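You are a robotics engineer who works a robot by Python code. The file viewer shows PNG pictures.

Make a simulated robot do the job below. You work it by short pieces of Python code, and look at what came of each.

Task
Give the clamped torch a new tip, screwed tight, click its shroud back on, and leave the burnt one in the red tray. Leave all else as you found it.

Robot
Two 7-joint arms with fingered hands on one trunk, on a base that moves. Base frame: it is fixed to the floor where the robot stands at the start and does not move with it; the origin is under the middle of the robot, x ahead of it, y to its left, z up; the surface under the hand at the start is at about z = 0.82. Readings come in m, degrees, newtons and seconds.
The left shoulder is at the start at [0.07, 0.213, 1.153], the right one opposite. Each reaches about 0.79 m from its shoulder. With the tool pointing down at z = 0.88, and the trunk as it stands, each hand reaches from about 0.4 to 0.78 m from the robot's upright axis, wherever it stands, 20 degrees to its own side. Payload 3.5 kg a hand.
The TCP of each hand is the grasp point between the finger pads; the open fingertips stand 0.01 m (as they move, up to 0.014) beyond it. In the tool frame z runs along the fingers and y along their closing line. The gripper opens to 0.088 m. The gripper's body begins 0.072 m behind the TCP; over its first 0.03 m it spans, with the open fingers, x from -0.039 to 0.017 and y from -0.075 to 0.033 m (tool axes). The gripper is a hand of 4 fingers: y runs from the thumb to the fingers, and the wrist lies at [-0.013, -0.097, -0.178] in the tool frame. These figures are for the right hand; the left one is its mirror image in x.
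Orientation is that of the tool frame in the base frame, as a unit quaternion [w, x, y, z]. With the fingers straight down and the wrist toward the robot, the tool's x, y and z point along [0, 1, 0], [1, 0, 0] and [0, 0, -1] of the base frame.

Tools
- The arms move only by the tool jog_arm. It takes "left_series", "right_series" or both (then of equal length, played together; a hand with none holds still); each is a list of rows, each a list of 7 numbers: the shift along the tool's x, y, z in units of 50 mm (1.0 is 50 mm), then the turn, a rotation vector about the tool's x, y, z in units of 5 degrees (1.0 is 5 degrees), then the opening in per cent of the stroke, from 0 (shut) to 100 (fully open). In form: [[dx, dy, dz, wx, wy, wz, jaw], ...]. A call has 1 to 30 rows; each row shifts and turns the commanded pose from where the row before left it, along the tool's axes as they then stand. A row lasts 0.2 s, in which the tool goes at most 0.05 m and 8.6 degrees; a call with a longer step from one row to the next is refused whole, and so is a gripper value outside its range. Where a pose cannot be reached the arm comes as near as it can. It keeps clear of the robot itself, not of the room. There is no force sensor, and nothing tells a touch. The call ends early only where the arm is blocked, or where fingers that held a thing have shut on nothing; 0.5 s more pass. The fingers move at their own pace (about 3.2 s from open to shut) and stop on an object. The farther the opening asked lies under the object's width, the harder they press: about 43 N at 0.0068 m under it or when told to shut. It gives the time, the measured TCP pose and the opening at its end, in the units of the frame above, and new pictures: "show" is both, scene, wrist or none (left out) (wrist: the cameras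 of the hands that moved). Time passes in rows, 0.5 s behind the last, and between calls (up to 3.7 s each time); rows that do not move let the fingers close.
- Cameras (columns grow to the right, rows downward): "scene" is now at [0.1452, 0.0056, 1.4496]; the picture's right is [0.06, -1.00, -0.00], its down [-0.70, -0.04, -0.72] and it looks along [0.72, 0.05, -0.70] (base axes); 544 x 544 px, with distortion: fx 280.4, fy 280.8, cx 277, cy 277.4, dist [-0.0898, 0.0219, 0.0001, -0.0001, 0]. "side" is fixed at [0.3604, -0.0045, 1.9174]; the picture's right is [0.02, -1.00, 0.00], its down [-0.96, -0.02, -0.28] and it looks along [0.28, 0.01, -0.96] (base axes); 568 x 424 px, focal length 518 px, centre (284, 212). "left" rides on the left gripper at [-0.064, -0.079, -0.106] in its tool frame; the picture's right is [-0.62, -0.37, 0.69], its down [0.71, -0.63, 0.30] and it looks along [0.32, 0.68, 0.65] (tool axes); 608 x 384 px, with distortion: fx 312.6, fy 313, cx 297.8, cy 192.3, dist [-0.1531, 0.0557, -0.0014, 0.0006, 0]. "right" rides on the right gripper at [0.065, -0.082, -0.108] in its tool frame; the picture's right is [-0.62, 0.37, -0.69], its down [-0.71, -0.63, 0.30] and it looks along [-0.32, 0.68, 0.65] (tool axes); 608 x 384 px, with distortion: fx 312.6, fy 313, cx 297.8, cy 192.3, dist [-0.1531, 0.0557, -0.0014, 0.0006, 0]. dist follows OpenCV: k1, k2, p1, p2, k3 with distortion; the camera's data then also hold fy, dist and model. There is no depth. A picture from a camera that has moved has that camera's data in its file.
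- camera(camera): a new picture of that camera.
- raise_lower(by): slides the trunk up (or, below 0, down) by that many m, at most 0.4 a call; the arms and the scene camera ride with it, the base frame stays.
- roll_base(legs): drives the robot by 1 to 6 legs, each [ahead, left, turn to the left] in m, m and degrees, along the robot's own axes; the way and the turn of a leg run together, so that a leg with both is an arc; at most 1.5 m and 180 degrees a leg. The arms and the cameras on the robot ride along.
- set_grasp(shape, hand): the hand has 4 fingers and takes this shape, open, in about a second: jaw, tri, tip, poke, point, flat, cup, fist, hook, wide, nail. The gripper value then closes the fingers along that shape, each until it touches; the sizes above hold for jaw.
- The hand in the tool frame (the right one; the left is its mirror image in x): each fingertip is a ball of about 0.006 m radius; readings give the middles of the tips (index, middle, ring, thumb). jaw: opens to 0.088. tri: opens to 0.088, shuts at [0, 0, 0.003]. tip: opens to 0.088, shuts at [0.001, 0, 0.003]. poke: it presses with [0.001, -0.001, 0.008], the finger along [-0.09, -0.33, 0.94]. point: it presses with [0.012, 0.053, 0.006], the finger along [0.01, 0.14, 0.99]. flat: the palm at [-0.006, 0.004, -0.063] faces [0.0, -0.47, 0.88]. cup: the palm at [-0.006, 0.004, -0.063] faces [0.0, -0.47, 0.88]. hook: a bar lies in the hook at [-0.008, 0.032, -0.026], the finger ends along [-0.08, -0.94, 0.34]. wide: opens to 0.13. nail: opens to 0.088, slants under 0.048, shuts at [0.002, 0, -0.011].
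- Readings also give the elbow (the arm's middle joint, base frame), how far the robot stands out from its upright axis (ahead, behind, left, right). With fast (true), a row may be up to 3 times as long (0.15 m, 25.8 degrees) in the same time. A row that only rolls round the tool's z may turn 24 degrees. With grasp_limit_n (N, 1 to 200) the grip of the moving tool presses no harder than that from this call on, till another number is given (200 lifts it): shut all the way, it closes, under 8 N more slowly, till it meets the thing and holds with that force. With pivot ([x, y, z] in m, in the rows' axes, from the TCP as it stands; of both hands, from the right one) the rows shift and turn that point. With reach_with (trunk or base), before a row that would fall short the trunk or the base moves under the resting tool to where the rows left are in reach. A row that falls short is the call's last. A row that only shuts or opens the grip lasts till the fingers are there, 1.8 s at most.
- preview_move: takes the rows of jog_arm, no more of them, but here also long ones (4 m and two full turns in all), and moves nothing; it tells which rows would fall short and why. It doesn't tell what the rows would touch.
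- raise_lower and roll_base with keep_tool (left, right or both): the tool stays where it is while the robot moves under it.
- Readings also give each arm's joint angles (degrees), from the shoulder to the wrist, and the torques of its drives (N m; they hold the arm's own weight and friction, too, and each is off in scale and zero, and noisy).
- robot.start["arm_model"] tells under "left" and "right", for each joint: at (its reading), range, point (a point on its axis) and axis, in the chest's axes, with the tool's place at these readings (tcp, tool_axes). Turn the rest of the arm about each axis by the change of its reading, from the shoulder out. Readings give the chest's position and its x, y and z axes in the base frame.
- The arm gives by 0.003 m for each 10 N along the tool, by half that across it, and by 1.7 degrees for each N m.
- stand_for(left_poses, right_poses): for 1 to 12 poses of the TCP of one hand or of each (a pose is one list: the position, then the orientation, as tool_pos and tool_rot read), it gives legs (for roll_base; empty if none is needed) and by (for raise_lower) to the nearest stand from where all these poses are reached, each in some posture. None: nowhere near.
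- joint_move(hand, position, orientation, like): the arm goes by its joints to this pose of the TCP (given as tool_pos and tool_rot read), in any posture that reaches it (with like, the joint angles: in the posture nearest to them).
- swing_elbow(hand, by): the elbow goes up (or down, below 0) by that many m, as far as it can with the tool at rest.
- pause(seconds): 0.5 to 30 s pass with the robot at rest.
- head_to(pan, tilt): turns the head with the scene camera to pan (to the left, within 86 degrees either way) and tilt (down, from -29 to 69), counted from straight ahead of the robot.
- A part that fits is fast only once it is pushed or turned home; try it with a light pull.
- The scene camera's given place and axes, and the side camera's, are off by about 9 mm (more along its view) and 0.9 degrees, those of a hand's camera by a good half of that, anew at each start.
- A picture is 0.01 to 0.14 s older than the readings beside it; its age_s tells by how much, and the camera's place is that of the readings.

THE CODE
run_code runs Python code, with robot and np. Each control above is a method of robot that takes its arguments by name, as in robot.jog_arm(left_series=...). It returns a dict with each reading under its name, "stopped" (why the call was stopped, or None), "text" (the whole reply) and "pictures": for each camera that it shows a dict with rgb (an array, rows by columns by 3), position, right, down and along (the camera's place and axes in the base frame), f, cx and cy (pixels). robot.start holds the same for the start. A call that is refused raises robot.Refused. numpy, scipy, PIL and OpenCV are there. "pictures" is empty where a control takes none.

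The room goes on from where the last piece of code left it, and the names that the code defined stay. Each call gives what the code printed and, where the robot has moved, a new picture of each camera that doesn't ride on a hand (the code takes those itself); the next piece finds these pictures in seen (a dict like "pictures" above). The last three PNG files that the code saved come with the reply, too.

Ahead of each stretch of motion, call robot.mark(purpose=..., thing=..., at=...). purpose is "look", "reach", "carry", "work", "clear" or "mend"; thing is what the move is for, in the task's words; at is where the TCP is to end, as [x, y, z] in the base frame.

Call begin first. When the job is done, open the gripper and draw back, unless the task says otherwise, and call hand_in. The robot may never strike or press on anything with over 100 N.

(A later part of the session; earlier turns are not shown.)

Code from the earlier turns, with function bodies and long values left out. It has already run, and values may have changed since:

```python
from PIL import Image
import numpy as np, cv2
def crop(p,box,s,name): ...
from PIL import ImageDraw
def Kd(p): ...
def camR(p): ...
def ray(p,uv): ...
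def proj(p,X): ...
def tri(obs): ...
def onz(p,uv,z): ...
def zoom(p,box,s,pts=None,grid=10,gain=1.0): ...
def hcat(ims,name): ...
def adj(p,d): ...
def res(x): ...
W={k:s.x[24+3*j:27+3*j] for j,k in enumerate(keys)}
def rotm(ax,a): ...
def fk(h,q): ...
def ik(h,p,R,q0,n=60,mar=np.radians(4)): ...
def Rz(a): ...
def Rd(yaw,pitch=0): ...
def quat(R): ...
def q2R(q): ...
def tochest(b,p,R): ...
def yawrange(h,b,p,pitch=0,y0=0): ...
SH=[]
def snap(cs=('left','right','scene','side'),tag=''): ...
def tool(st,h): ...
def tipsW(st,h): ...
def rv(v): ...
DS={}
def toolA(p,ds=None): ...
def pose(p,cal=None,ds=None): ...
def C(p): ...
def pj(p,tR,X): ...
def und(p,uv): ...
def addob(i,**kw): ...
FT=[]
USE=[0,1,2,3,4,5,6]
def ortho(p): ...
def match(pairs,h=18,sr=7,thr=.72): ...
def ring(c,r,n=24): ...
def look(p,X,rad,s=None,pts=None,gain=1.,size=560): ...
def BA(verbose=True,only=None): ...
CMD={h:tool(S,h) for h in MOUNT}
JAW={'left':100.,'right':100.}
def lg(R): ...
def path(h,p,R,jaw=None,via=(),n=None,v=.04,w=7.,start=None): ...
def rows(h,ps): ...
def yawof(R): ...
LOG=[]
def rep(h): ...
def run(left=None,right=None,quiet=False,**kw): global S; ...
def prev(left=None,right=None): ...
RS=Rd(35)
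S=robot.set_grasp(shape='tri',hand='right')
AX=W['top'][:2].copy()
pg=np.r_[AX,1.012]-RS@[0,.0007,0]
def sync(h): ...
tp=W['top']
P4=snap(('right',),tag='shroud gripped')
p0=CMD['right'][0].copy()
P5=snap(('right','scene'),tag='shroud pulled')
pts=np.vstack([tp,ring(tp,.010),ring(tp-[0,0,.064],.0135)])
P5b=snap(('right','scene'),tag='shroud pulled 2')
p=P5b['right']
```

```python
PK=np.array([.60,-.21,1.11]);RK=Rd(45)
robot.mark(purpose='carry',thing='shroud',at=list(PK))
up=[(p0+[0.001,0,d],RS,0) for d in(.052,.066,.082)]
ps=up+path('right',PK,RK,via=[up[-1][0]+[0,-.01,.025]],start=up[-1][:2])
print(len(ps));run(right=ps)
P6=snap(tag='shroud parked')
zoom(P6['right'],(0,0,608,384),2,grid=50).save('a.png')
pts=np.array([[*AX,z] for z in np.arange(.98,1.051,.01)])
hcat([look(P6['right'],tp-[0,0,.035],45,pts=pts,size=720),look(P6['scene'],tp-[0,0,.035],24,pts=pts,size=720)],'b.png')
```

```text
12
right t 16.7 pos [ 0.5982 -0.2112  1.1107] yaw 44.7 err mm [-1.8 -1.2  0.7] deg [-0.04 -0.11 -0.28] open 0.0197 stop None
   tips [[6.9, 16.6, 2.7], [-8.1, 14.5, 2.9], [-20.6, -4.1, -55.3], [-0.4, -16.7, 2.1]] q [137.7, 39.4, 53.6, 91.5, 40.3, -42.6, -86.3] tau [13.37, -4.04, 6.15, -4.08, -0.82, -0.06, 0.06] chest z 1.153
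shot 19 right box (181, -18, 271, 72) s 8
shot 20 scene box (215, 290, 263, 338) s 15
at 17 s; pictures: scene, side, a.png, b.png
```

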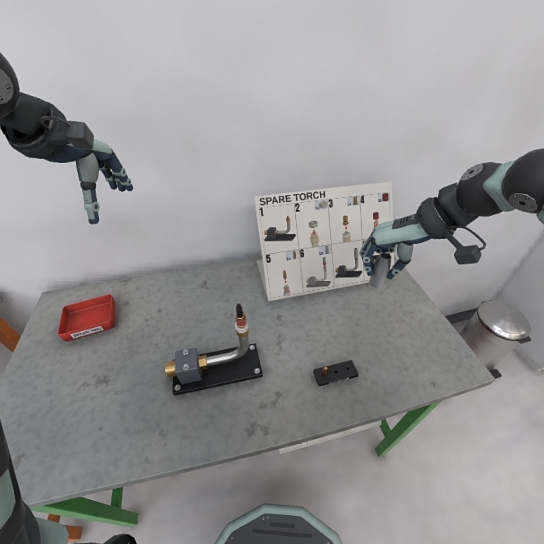

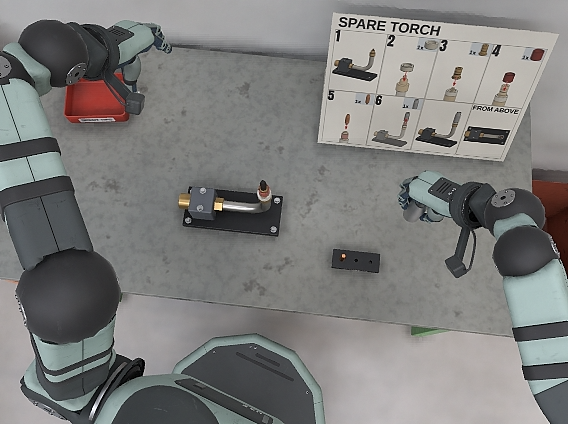

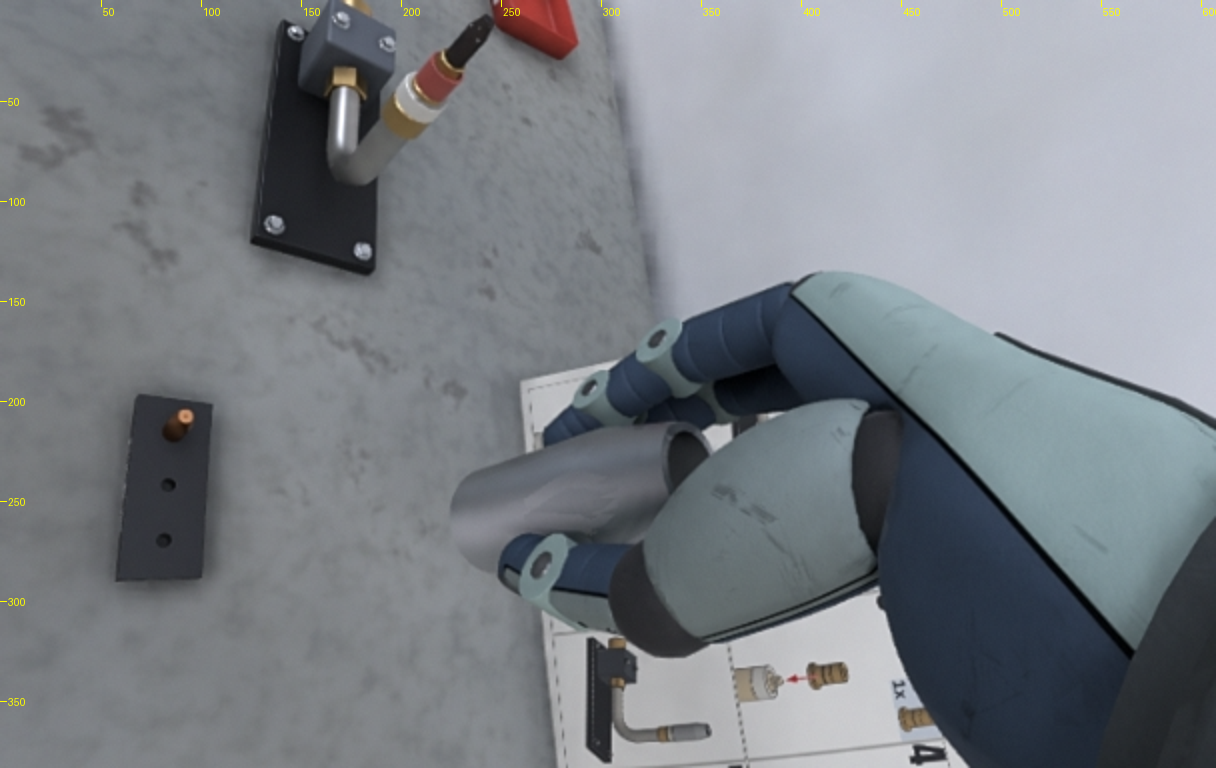

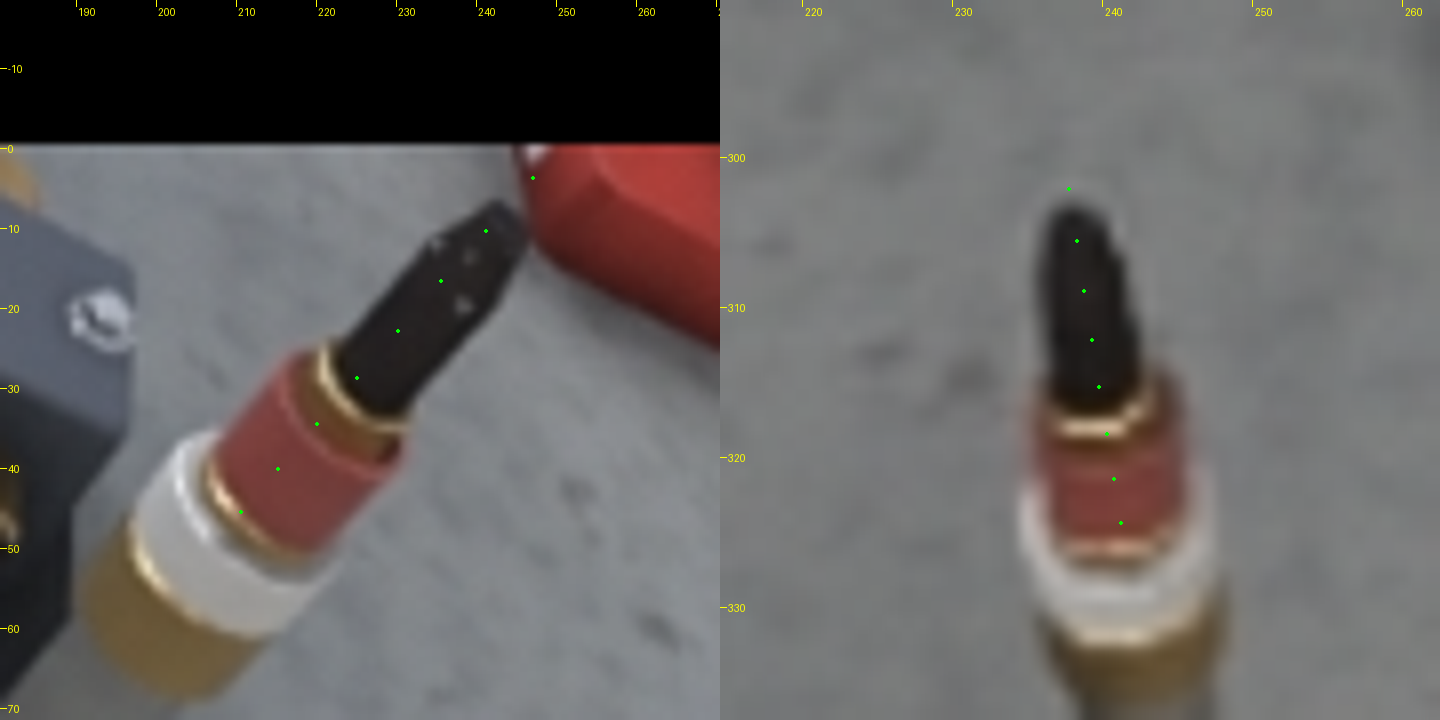

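```python
USE.append(19);match([(a,19) for a in(0,1,3,5,6,9)])
addob(19,tip=(92.6,207.6),h2=(83.8,241.8),h3=(81.5,269.8),sFR=(136.5,111.5),sBR=(180.8,124.8),cB=(193.2,21.6))
BA(only=['top','tip','h2','h3'])
p=SH[19]
h1=2*W['h2']-W['h3'];print(h1)
hcat([look(p,W['tip']-[0,0,.015],18,pts=np.vstack([W['tip'],ring(W['tip'],.0035),ring(h1,.005)]),size=720,gain=1.5),look(p,tp-[0,0,.025],22,pts=np.vstack([ring([*W['top'][:2],1.042],.003),ring([*W['top'][:2],1.032],.005),ring([*W['top'][:2],1.012],.005)]),size=720,gain=1.5)],'a.png')
AX=W['top'][:2].copy()
pa=np.r_[AX,1.06]
ps=path('left',pa,Rd(-150),jaw=28,via=[pa+[0,.02,.08]],w=8.3);print(len(ps))
prev(left=ps+[(np.r_[AX,1.025],Rd(y),28) for y in(-150,-170,-130,-90,-50,-10,10,30,50)])
```

```text
(0, 19) 57 [ 0.9 -1.6] [0.3 0.3]; (1, 19) 49 [ 1.3 -1.6] [0.2 0.3]; (3, 19) 73 [ 1.  -1.6] [0.3 0.2]; (5, 19) 12 [ 1.3 -2.1] [0.2 0.2]; (6, 19) 79 [ 1.  -1.7] [0.3 0.4]; (9, 19) 30 [ 0.8 -1.5] [0.3 0.3]; 
rms [(78, 0.75), (132, 0.45), (44, 0.74), (3894, 0.35)] z0 0.8201
left [ -1.5  -0.1 -15.6] [ 0.61  0.47 -0.  ] [0.4 0.4 0.6]
right [0.8 1.4 0.9] [0.58 0.52 0.23] [0.3 0.3 0.5]
scene [-4.4  4.4 -6.1] [ 0.25 -0.37 -0.21] [0.9 0.8 0.8]
side [-1.1  6.4 -0.9] [-0.21 -0.11  0.23] [1.5 1.6 1.2]
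top [0.6646 0.0428 1.0462] [0.6 0.3 0.7]
tip [ 0.5688 -0.1189  0.864 ] [0.6 0.4 1.3]
h2 [ 0.5654 -0.1489  0.8327] [0.5 0.4 1.3]
h3 [ 0.5625 -0.1789  0.8324] [0.5 0.4 1.3]
[ 0.5682881  -0.11889597  0.83311758]
shot 19 right box (71, 193, 107, 229) s 20
shot 19 right box (209, -1, 253, 43) s 16
17
every row is in reach
left fingertips at the last pose, as now bent (base frame): [[0.698, 0.078, 1.023], [0.687, 0.088, 1.022], [0.677, 0.097, 1.025], [0.63, 0.005, 1.024]]
at 17 s; pictures: scene, side, a.png
```

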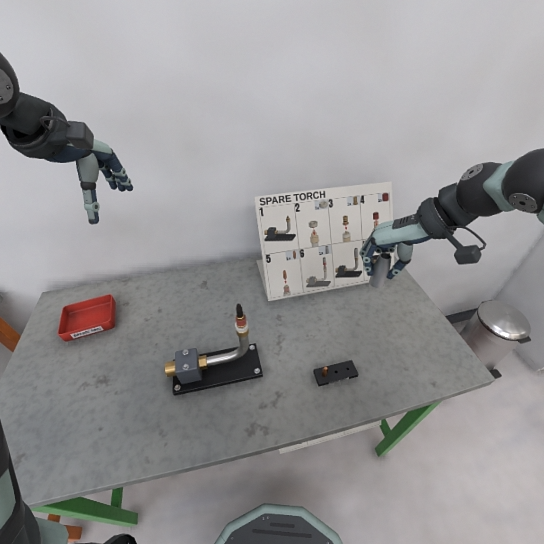

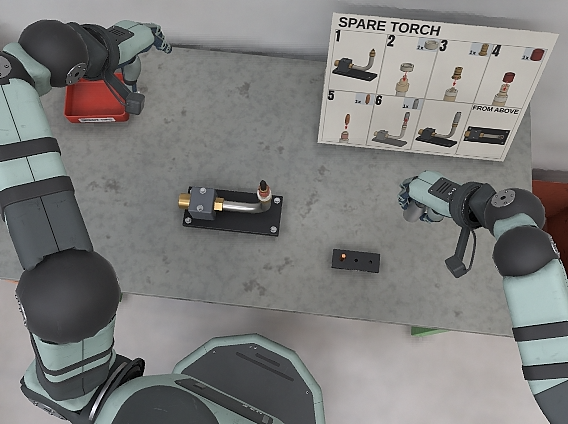

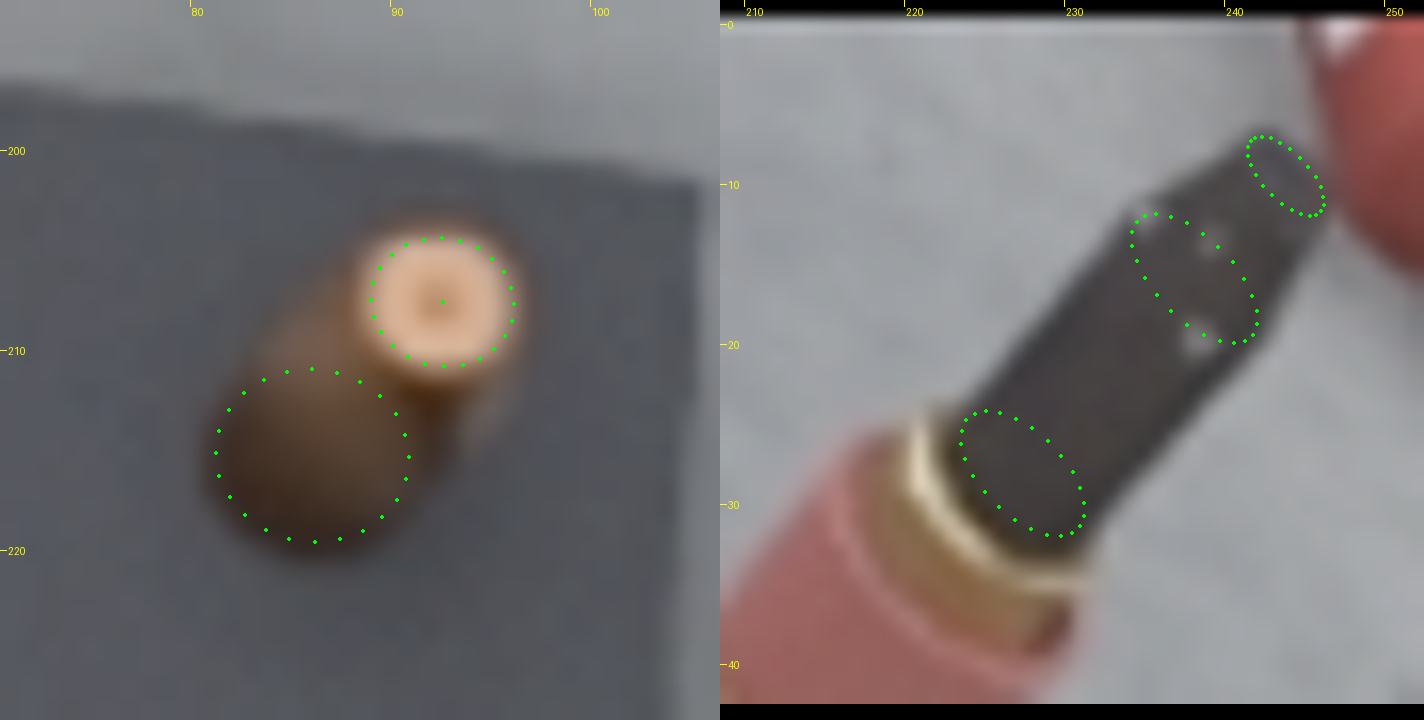

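```python
robot.mark(purpose='reach',thing='burnt tip',at=[*map(float,AX),1.026])
S=robot.set_grasp(shape='tri',hand='left');rep('left')
run(left=ps)
P7=snap(tag='above burnt')
def tipmodel(b,R=np.eye(3),n=16):
    return np.vstack([ring([0,0,.032],.0036,n),ring([0,0,.022],.0058,n),ring([0,0,0],.0058,n)])@R.T+b
ZS=1.010
pts=tipmodel(np.r_[AX,ZS])
p=P7['left'];zoom(p,(0,0,608,384),2,pj(p,pose(p),np.vstack([tipsW(S,'left')])),grid=50).save('a.png')
hcat([look(p,[*AX,1.04],50,pts=np.vstack([pts,tipsW(S,'left')]),size=800,gain=1.4),look(P7['scene'],[*AX,1.045],30,pts=np.vstack([tipsW(S,'left')]),size=720)],'b.png')
```

```text
left t 17.6 pos [0.7558 0.2024 1.2471] yaw -23.3 err mm [-1.4 -1.9 -0.4] deg [0. 0. 0.] open 0.0862 stop None
   tips [[-7.5, 48.3, 2.6], [6.8, 49.6, 3.0], [20.9, -6.7, -44.1], [-0.4, -49.9, 1.0]] q [160.7, -15.4, -53.2, 88.9, -63.8, -32.8, 19.4] tau [13.99, -1.06, -1.76, -4.52, 0.22, 0.06, -0.05] chest z 1.153
left t 22.3 pos [0.6638 0.0429 1.0588] yaw -150.0 err mm [-0.8  0.1 -1.2] deg [ 0.2  -0.11 -0.  ] open 0.0228 stop None
   tips [[-6.4, 18.8, 3.0], [7.3, 17.7, 2.5], [20.7, -6.0, -46.6], [0.0, -19.0, 2.5]] q [130.2, 9.3, 7.7, 70.0, -70.0, -71.9, -60.8] tau [22.56, -0.74, 1.43, -3.77, -0.39, -0.07, -0.07] chest z 1.1534
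shot 22 left box (279, 208, 379, 308) s 8
shot 24 scene box (207, 273, 267, 333) s 12
at 22 s; pictures: scene, side, a.png, b.png
```

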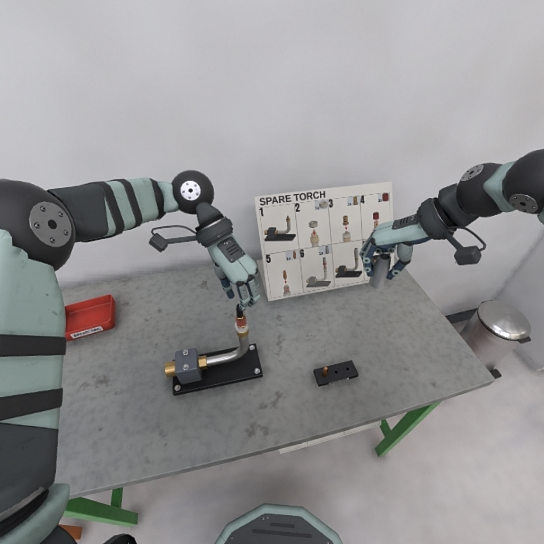

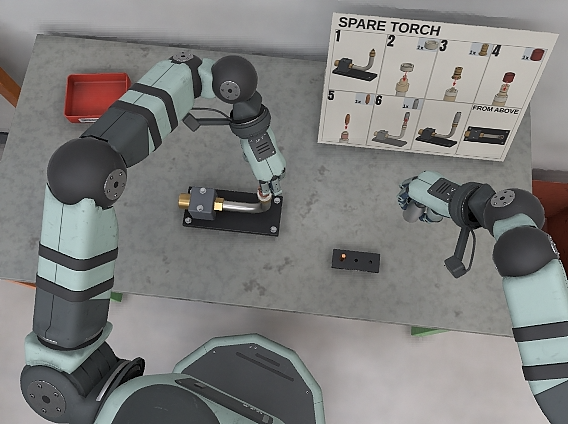

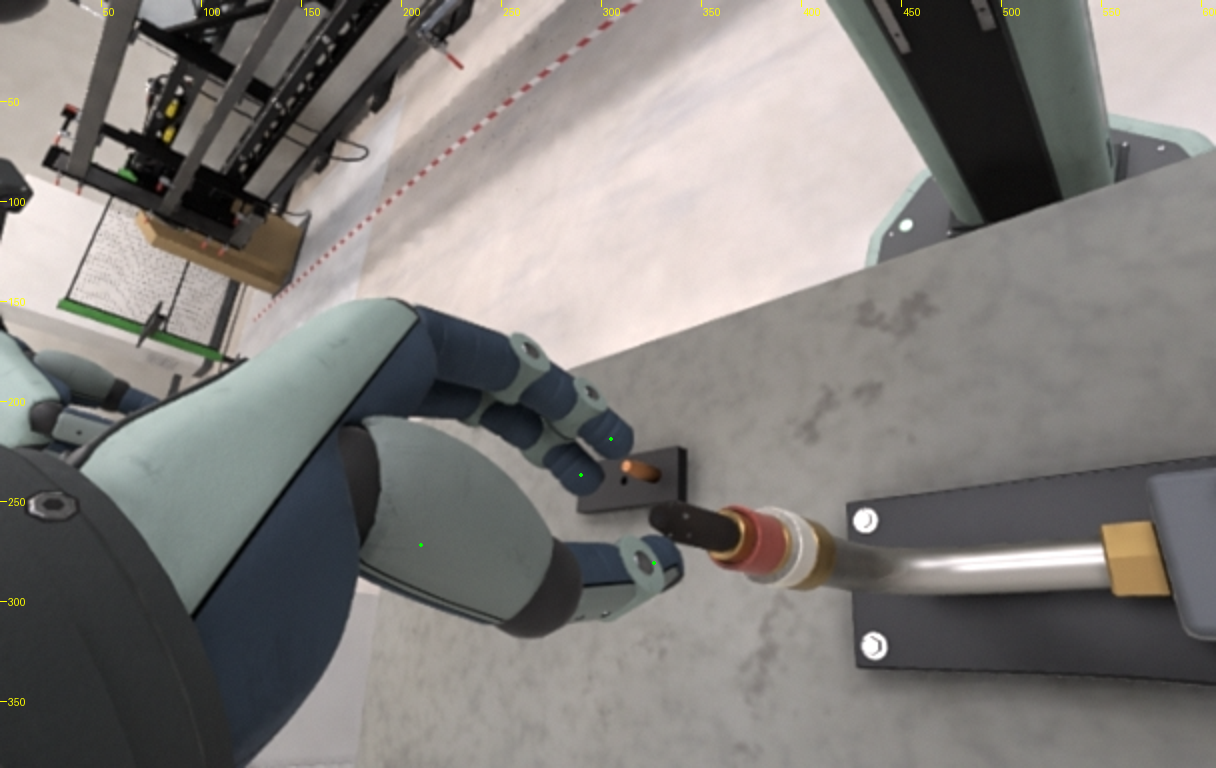

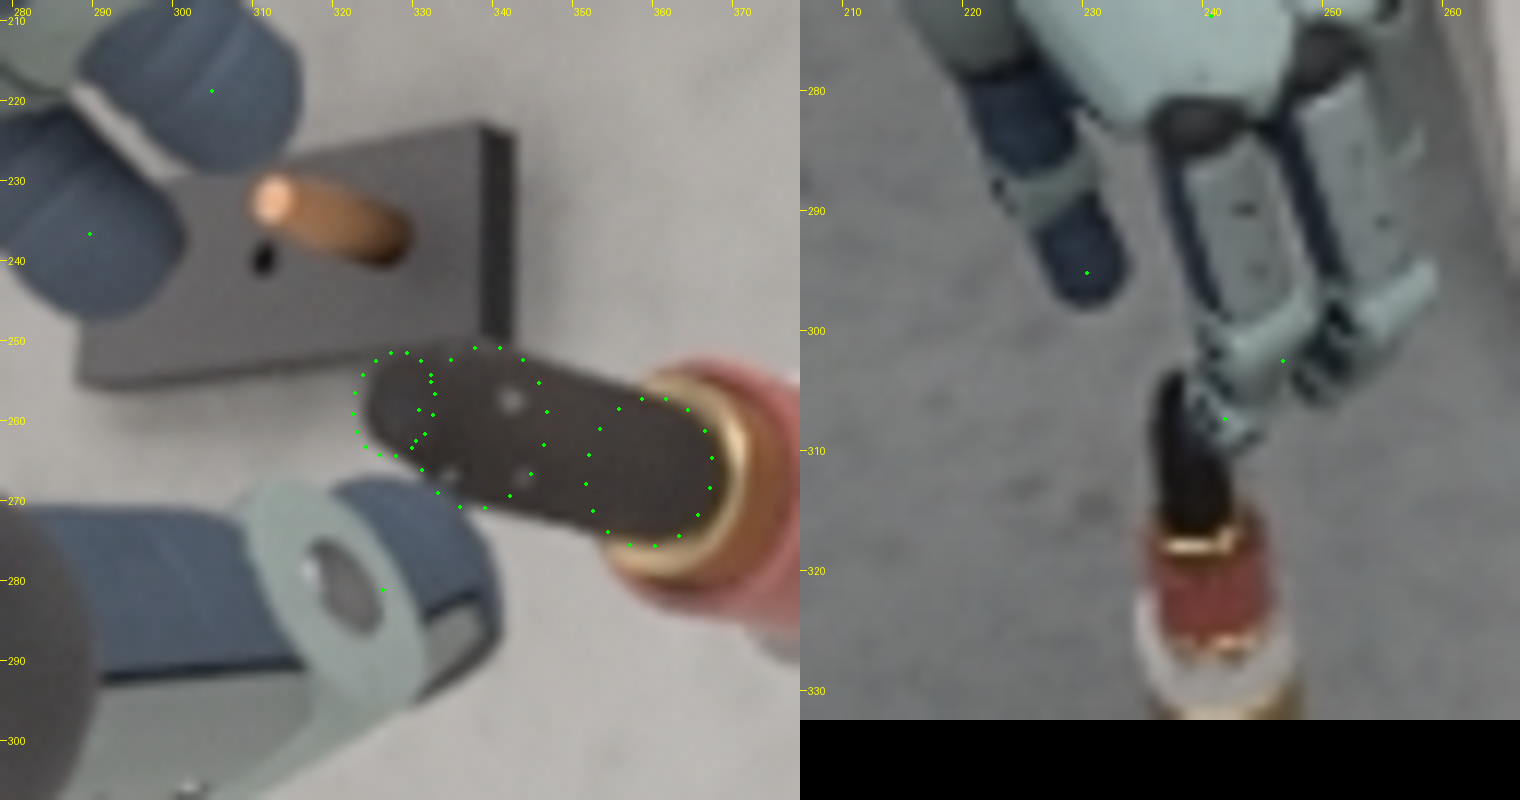

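```python
USE.append(22);match([(a,22) for a in(0,1,3,6,19)])
addob(22,tip=(312.6,232.3),h2=(311.4,239.8),sFR=(432,259.7),sBR=(436.5,322.5),old=(329,257.8));addob(19,old=(243.6,9.3))
FT+=[(22,'left',0,(305.2,218.3),.8),(22,'left',1,(290.5,236.8),.8)]
BA(only=['top','tip','old']);print(DS[22])
AX=W['top'][:2].copy()
OFF=np.array([0,.0015,0])
def onax(yaw,z,ax=None):
    R=Rd(yaw);return np.r_[AX if ax is None else ax,z]-R@OFF,R
run(left=path('left',*onax(-150,1.0265),jaw=22,v=.015))
P8=snap(('left','right'),tag='around burnt')
pts=tipmodel(np.r_[AX,ZS])
hcat([look(P8['left'],[*AX,1.025],50,pts=np.vstack([pts,tipsW(S,'left')]),size=800,gain=1.4),look(P8['right'],[*AX,1.025],30,pts=np.vstack([tipsW(S,'left')]),size=720,gain=1.4)],'b.png')
```

```text
(3, 22) 14 [0.2 1.4] [0.5 1.7]; (6, 22) 15 [0.2 1.6] [0.7 1.5]; (19, 22) 5 [0.1 0.8] [0.3 0.7]; 
rms [(84, 0.77), (144, 0.43), (48, 0.71), (3962, 0.35)] z0 0.8197
left [ -1.3  -0.4 -16.3] [ 0.54  0.37 -0.01] [0.3 0.3 0.4]
right [0.8 1.7 1. ] [0.64 0.52 0.22] [0.3 0.3 0.4]
scene [-3.7  4.6 -6.4] [ 0.26 -0.43 -0.23] [0.9 0.8 0.8]
side [ 0.2  7.3 -1.3] [-0.16 -0.18  0.19] [1.4 1.5 1.2]
top [0.6646 0.0428 1.0462] [0.5 0.2 0.6]
tip [ 0.5688 -0.119   0.8639] [0.4 0.4 0.7]
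old [0.6645 0.0433 1.0416] [0.3 0.4 0.4]
[-4.32174961e-05  1.67083309e-04  4.31848027e-04 -1.37165756e-03
  2.66873348e-04  7.11980288e-04]
left t 23.4 pos [0.6637 0.0427 1.027 ] yaw -150.0 err mm [-2.2 -0.9  0.5] deg [ 0.26 -0.02 -0.  ] open 0.0192 stop None
   tips [[-7.1, 14.7, 2.4], [7.7, 14.8, 3.0], [20.7, -6.0, -46.6], [-0.2, -16.1, 1.8]] q [128.4, 5.8, 1.4, 71.9, -70.2, -65.6, -66.0] tau [22.69, -1.25, 0.81, -3.43, -0.37, -0.08, -0.12] chest z 1.1534
shot 26 left box (260, 203, 360, 303) s 8
shot 27 right box (204, -10, 264, 50) s 12
at 23 s; pictures: scene, side, b.png
```

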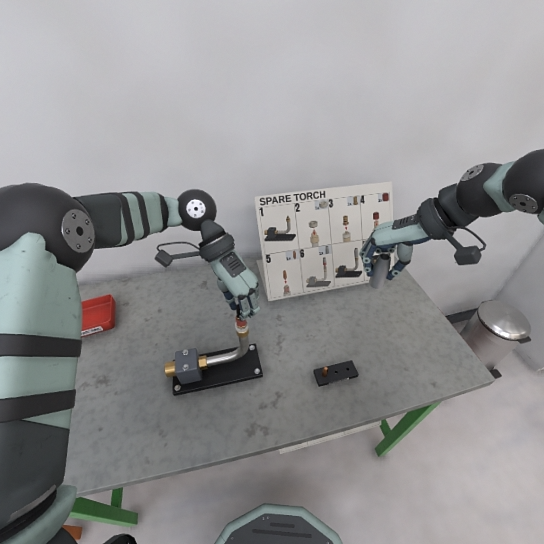

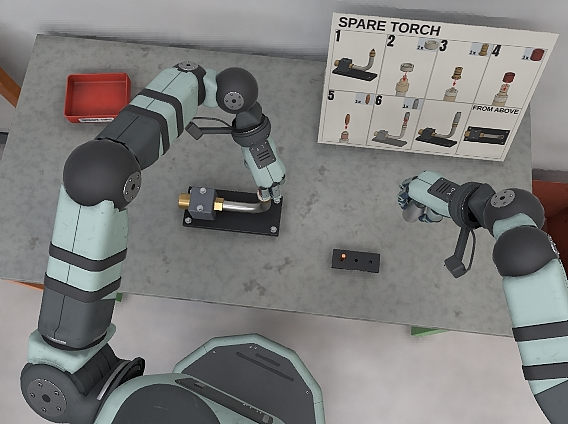

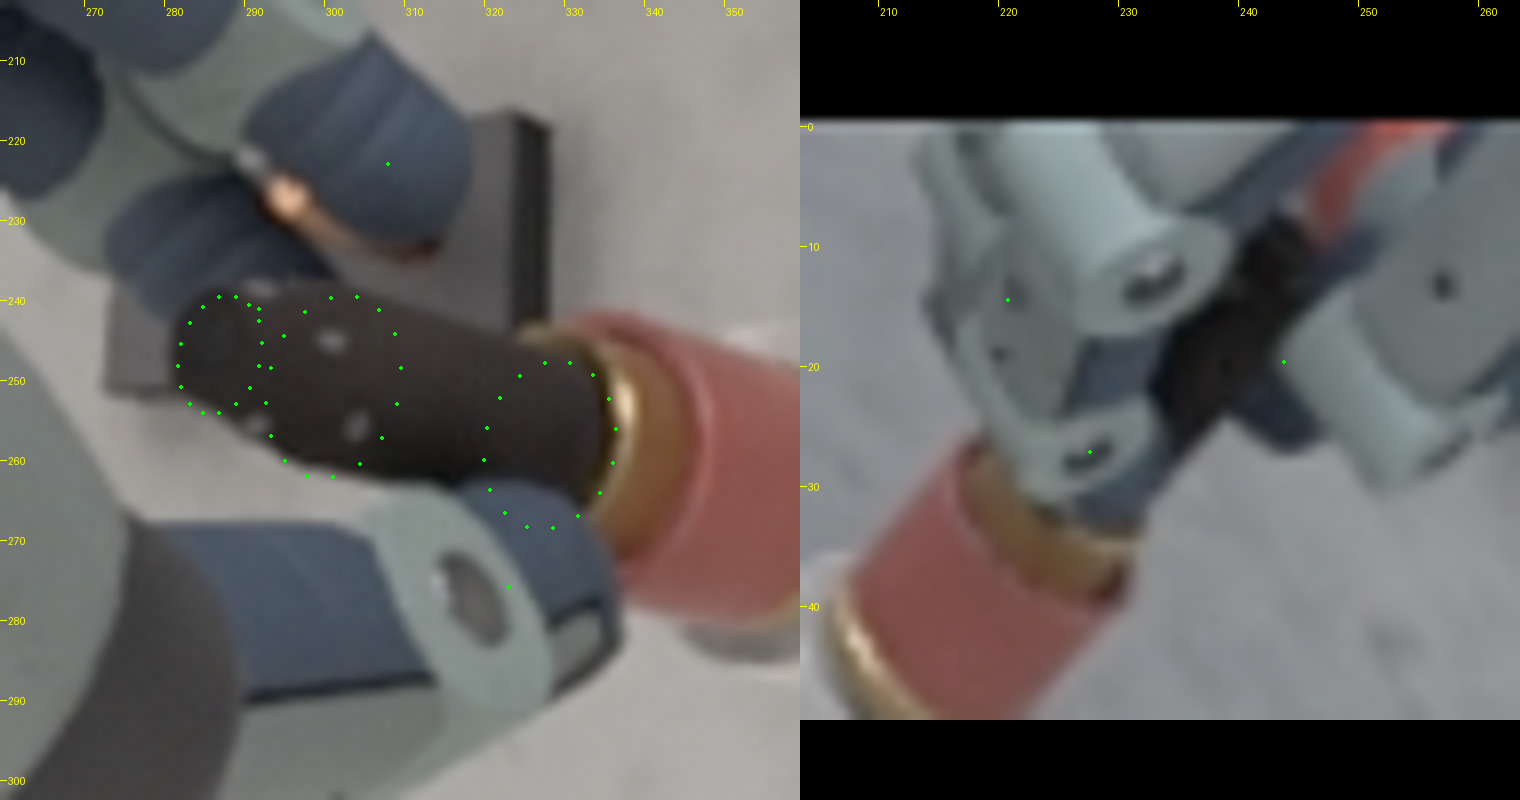

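```python
def bias(h,d):
    "the hand really is d (base frame) away from where CMD says"
    CMD[h]=(CMD[h][0]+np.array(d),CMD[h][1])
bias('left',Rd(-150)@[.0003,.0014,0])
a=onax(-150,1.0265)
run(left=[(*a,16),(*a,0)],grasp_limit_n=25)
P9=snap(('left','right'),tag='burnt gripped')
hcat([look(P9['left'],[*AX,1.025],50,pts=np.vstack([pts,tipsW(S,'left')]),size=800,gain=1.4),look(P9['right'],[*AX,1.025],30,pts=np.vstack([tipsW(S,'left')]),size=720,gain=1.4)],'b.png')
print(S['right_fingertips'])
```

```text
left t 25.5 pos [0.6641 0.0482 1.0258] yaw -150.0 err mm [-1.8  4.6 -0.7] deg [ 0.31  0.08 -0.  ] open 0.0058 stop None
   tips [[-3.6, 0.9, 1.3], [6.1, 11.4, 2.4], [21.0, -6.0, -51.2], [0.9, -6.0, 1.7]] q [128.4, 5.9, 0.9, 72.2, -70.4, -65.6, -66.4] tau [24.4, -2.1, 1.95, -5.0, -0.34, 0.99, -0.36] chest z 1.1536
shot 28 left box (250, 204, 350, 304) s 8
shot 29 right box (205, -10, 265, 50) s 12
[[0.0081, 0.0161, 0.0027], [-0.0069, 0.0156, 0.003], [-0.0206, -0.0041, -0.0553], [0.001, -0.0171, 0.0017]]
at 25 s; pictures: scene, side, b.png
```

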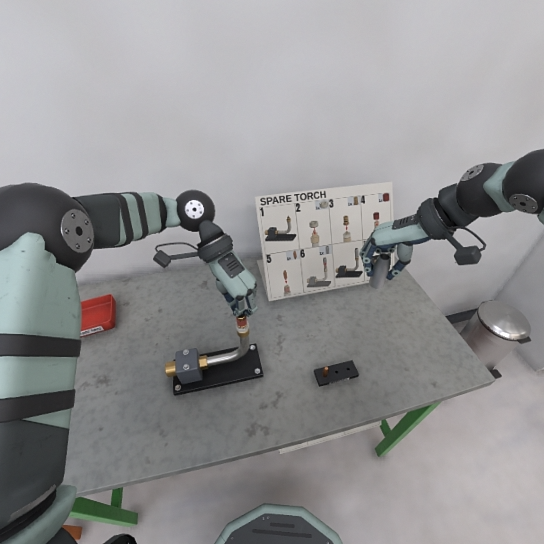

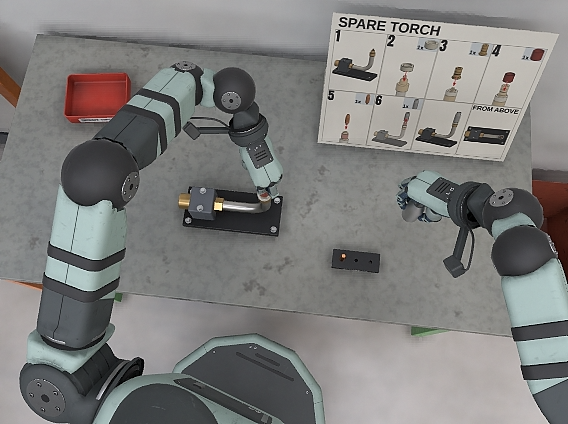

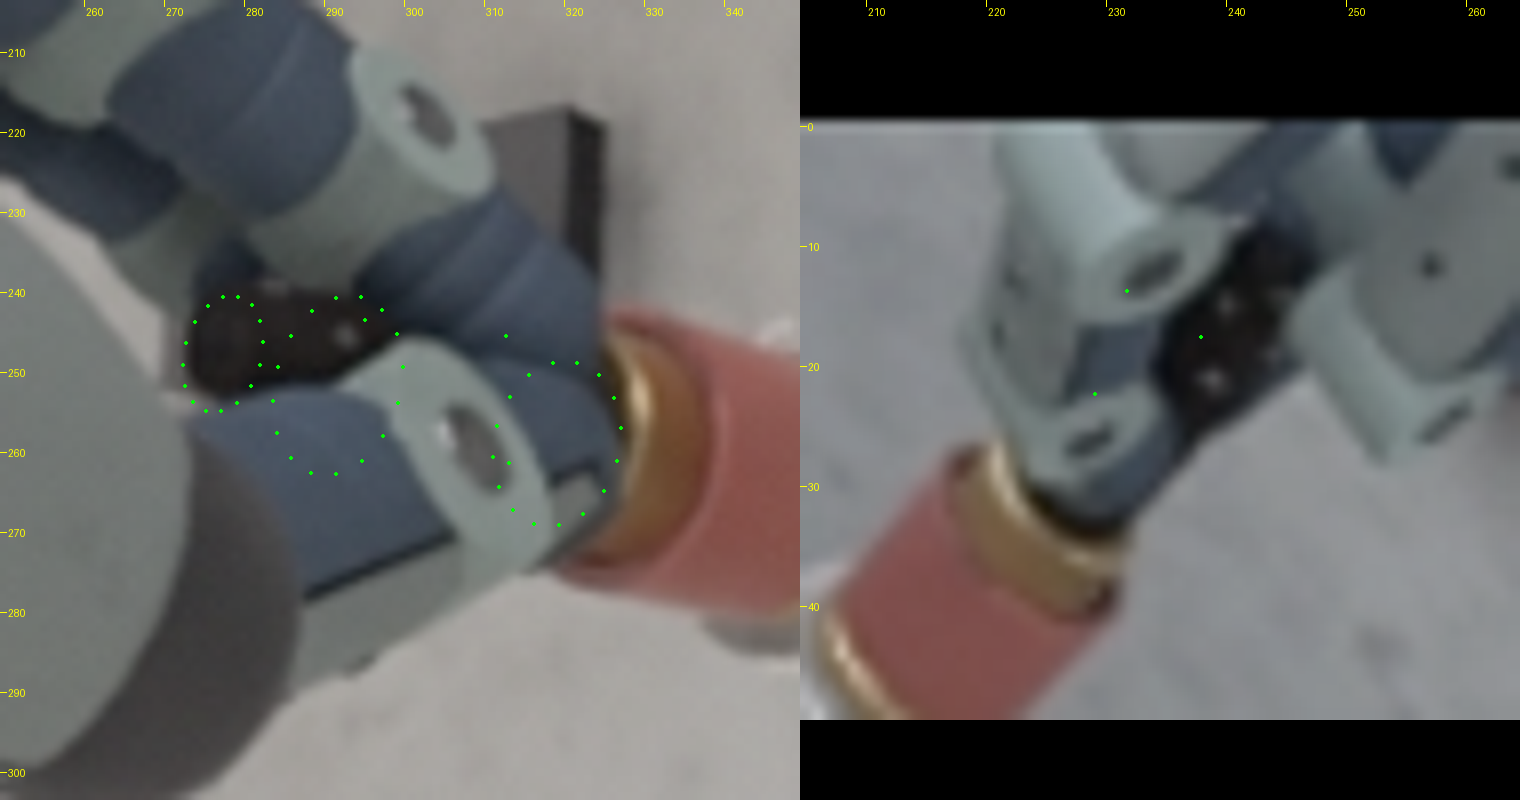

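```python
def chest(st):
    A=np.array(st['chest axes']).T;u,s_,vt=np.linalg.svd(A);return np.array(st['chest position']),u@vt
def Jac(st,h):
    q=np.radians(st[h+'_joint angles']);p,R,J,_=fk(h,q);c,A=chest(st)
    return np.vstack([A@J[:3],A@J[3:]]),c+A@p
SIG=np.array([.4,.4,.3,.3,.08,.08,.05])
def wrench(s0,s1,h,mz=False):
    J,_=Jac(s1,h);d=np.array(s1[h+'_joint torques'])-s0[h+'_joint torques']
    A=J[[0,1,2,5] if mz else [0,1,2]].T/SIG[:,None];f=np.linalg.lstsq(A,d/SIG,rcond=None)[0]
    return f.round(2),np.sqrt(np.diag(np.linalg.inv(A.T@A))).round(2)
print(wrench(P8['left']['st'],S,'left',True))
for h,c,st in LOG:
    print(h,((Jac(st,h)[1]-tool(st,h)[0])*1e3).round(1),st['chest position'])
```

```text
(array([ 3.19, -5.02,  2.05, -0.1 ]), array([0.54, 0.4 , 0.73, 0.05]))
right [-3.3  0.6  1.5] [0.1831, 0.1324, 1.1535]
right [-3.7  1.9  0.4] [0.1836, 0.1325, 1.1533]
right [-3.9  1.5  2.7] [0.1832, 0.1324, 1.1533]
right [-2.4  0.8  1.6] [0.1835, 0.1324, 1.1533]
right [-5.2  2.4  1.6] [0.1834, 0.1327, 1.1533]
right [-2.9  0.6  1.3] [0.1834, 0.1323, 1.1533]
right [-3.7  1.6  0.7] [0.1831, 0.1309, 1.153]
left [-2.4  2.5  2.9] [0.184, 0.1315, 1.1534]
left [-1.8  3.   1.4] [0.1842, 0.1314, 1.1534]
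left [-2.9  2.1  1.5] [0.1832, 0.1329, 1.1536]
at 25 s; pictures: none, as the robot has not moved
```

```python
robot.mark(purpose='work',thing='burnt tip',at=[*map(float,AX),1.027])
OFF=np.array([.0025,.002,0])
run(left=[(*onax(y,1.0266),0) for y in(-145,-135,-122,-110)])
def see(tag,z=1.025,zs=None,name='b.png',r=50):
    Pn=snap(('left','right'),tag=tag);pts=tipmodel(np.r_[AX,zs or ZS])
    hcat([look(Pn['left'],[*AX,z],r,pts=pts,size=800,gain=1.4),look(Pn['right'],[*AX,z],30,size=720,gain=1.4)],name)
    t,R=tool(S,'left');print('axis in tool',((np.r_[AX,t[2]]-t)@R*1e3).round(1));return Pn
P10=see('turn40')
```

```text
left t 26.8 pos [0.6534 0.046  1.0249] yaw -110.7 err mm [-9.6  0.4 -1.7] deg [-0.01  0.58 -0.73] open 0.0039 stop None
   tips [[-4.0, 1.7, 2.0], [9.7, 8.5, 2.1], [20.5, -3.8, -55.8], [1.0, -2.5, -0.1]] q [143.7, 1.0, -9.6, 99.3, -54.3, -34.7, -59.4] tau [22.41, 1.94, -1.76, -7.31, 0.91, 1.14, -0.52] chest z 1.153
shot 30 left box (243, 216, 343, 316) s 8
shot 31 right box (206, -10, 266, 50) s 12
axis in tool [11.6 -1.  -0.1]
at 27 s; pictures: scene, side, b.png
```

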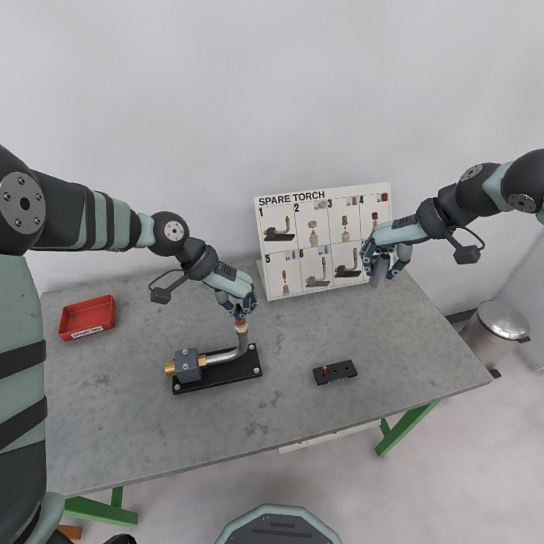

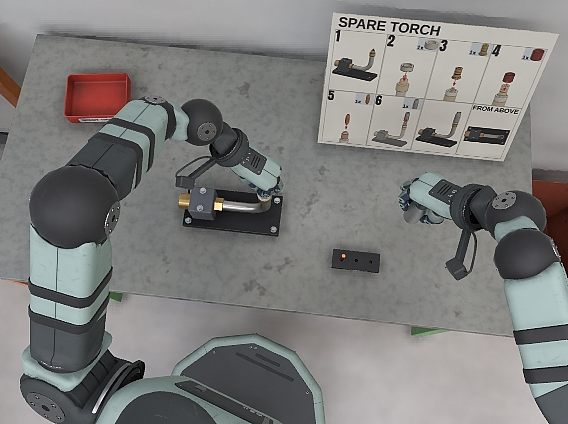

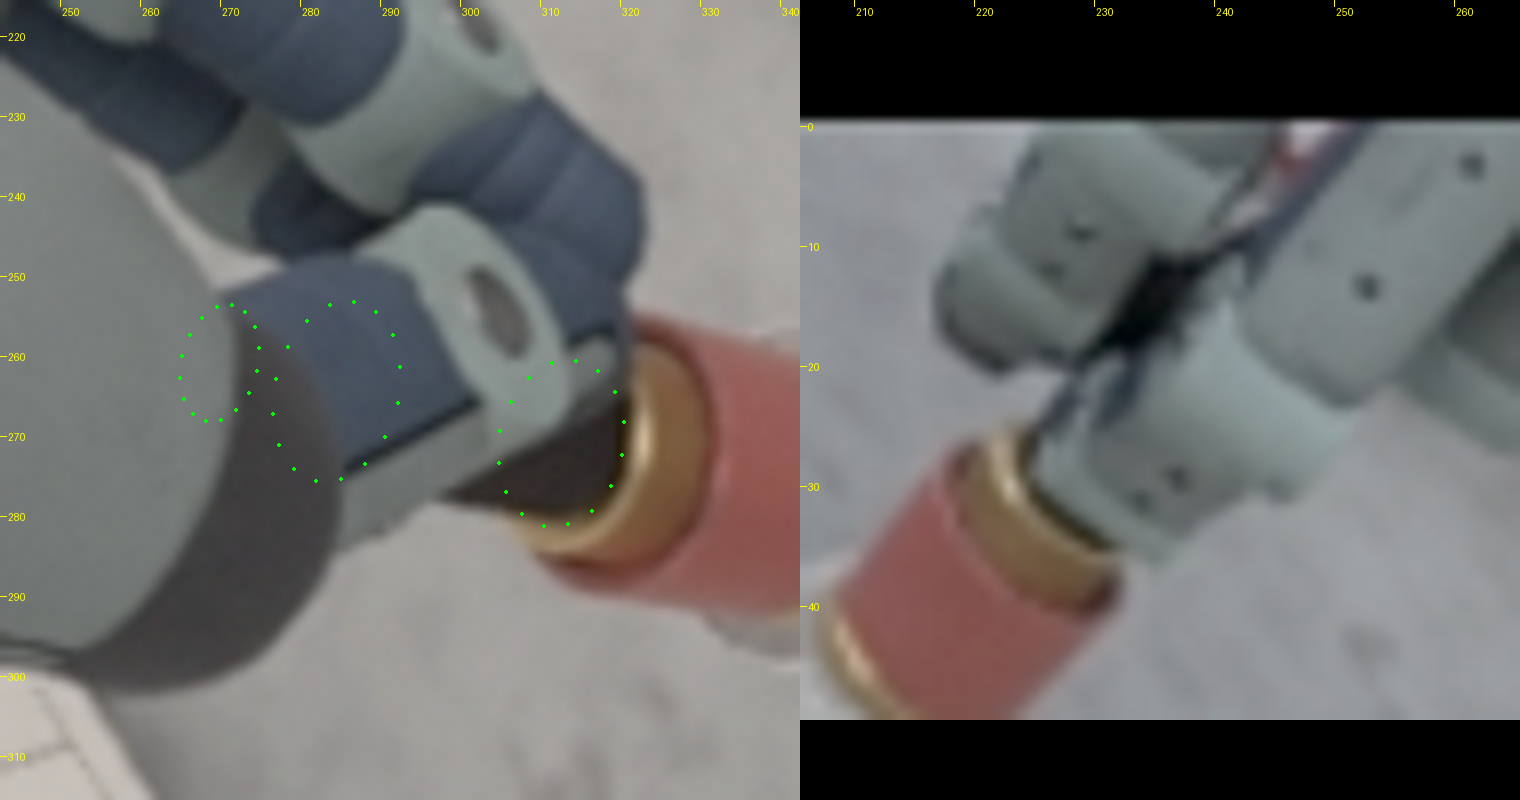

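```python
robot.mark(purpose='mend',thing='burnt tip',at=[*map(float,AX),1.027])
S=robot.set_grasp(shape='tip',hand='left');JAW['left']=100;rep('left')
P11=see('opened')
def unwrap(p,ax=None,zs=None,sh=(0,0)):
    ax=AX if ax is None else ax;zs=zs or ZS
    az=np.radians(np.arange(-180,180,.5));z=np.arange(.034,-.006,-.0002);A,Z=np.meshgrid(az,z)
    r=np.interp(Z,[0,.022,.032],[.0059,.0059,.0037]);X=np.c_[(ax[0]+r*np.cos(A)).ravel(),(ax[1]+r*np.sin(A)).ravel(),(zs+Z).ravel()]
    tR=pose(p);uv=(pj(p,tR,X)+sh).reshape(*A.shape,2).astype(np.float32)
    im=cv2.remap(p['rgb'],uv[...,0],uv[...,1],cv2.INTER_CUBIC);d=tR[0][:2]-ax
    im=(255*(im/255.)**.6).astype(np.uint8);im[(np.cos(A)*d[0]+np.sin(A)*d[1])<0]=0
    im=Image.fromarray(im);dr=ImageDraw.Draw(im)
    for a in range(-180,180,30):dr.text(((a+180)*2,0),'|%d'%a,fill='yellow')
    return np.array(im)
Image.fromarray(np.vstack([unwrap(SH[19]),unwrap(SH[22]),unwrap(SH[26],sh=(0,-1.7)),unwrap(P11['left']),unwrap(P11['right'])])).save('a.png')
zoom(P11['left'],(0,0,608,384),2,grid=50).save('c.png')
```

```text
left t 27.7 pos [0.6608 0.0479 1.0252] yaw -110.3 err mm [-2.2  2.3 -1.4] deg [-0.21  0.15 -0.28] open 0.0822 stop None
   tips [[-1.8, 47.1, 2.6], [8.3, -1.9, -35.4], [21.3, -5.5, -48.2], [1.4, -46.0, 3.6]] q [144.0, 1.1, -9.9, 99.1, -54.1, -34.5, -59.5] tau [19.02, -0.46, -0.01, -3.37, -0.38, -0.18, -0.02] chest z 1.1524
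shot 32 left box (248, 202, 348, 302) s 8
shot 33 right box (204, -9, 264, 51) s 12
axis in tool [5.3 3.4 0. ]
at 28 s; pictures: scene, side, b.png, a.png, c.png
```

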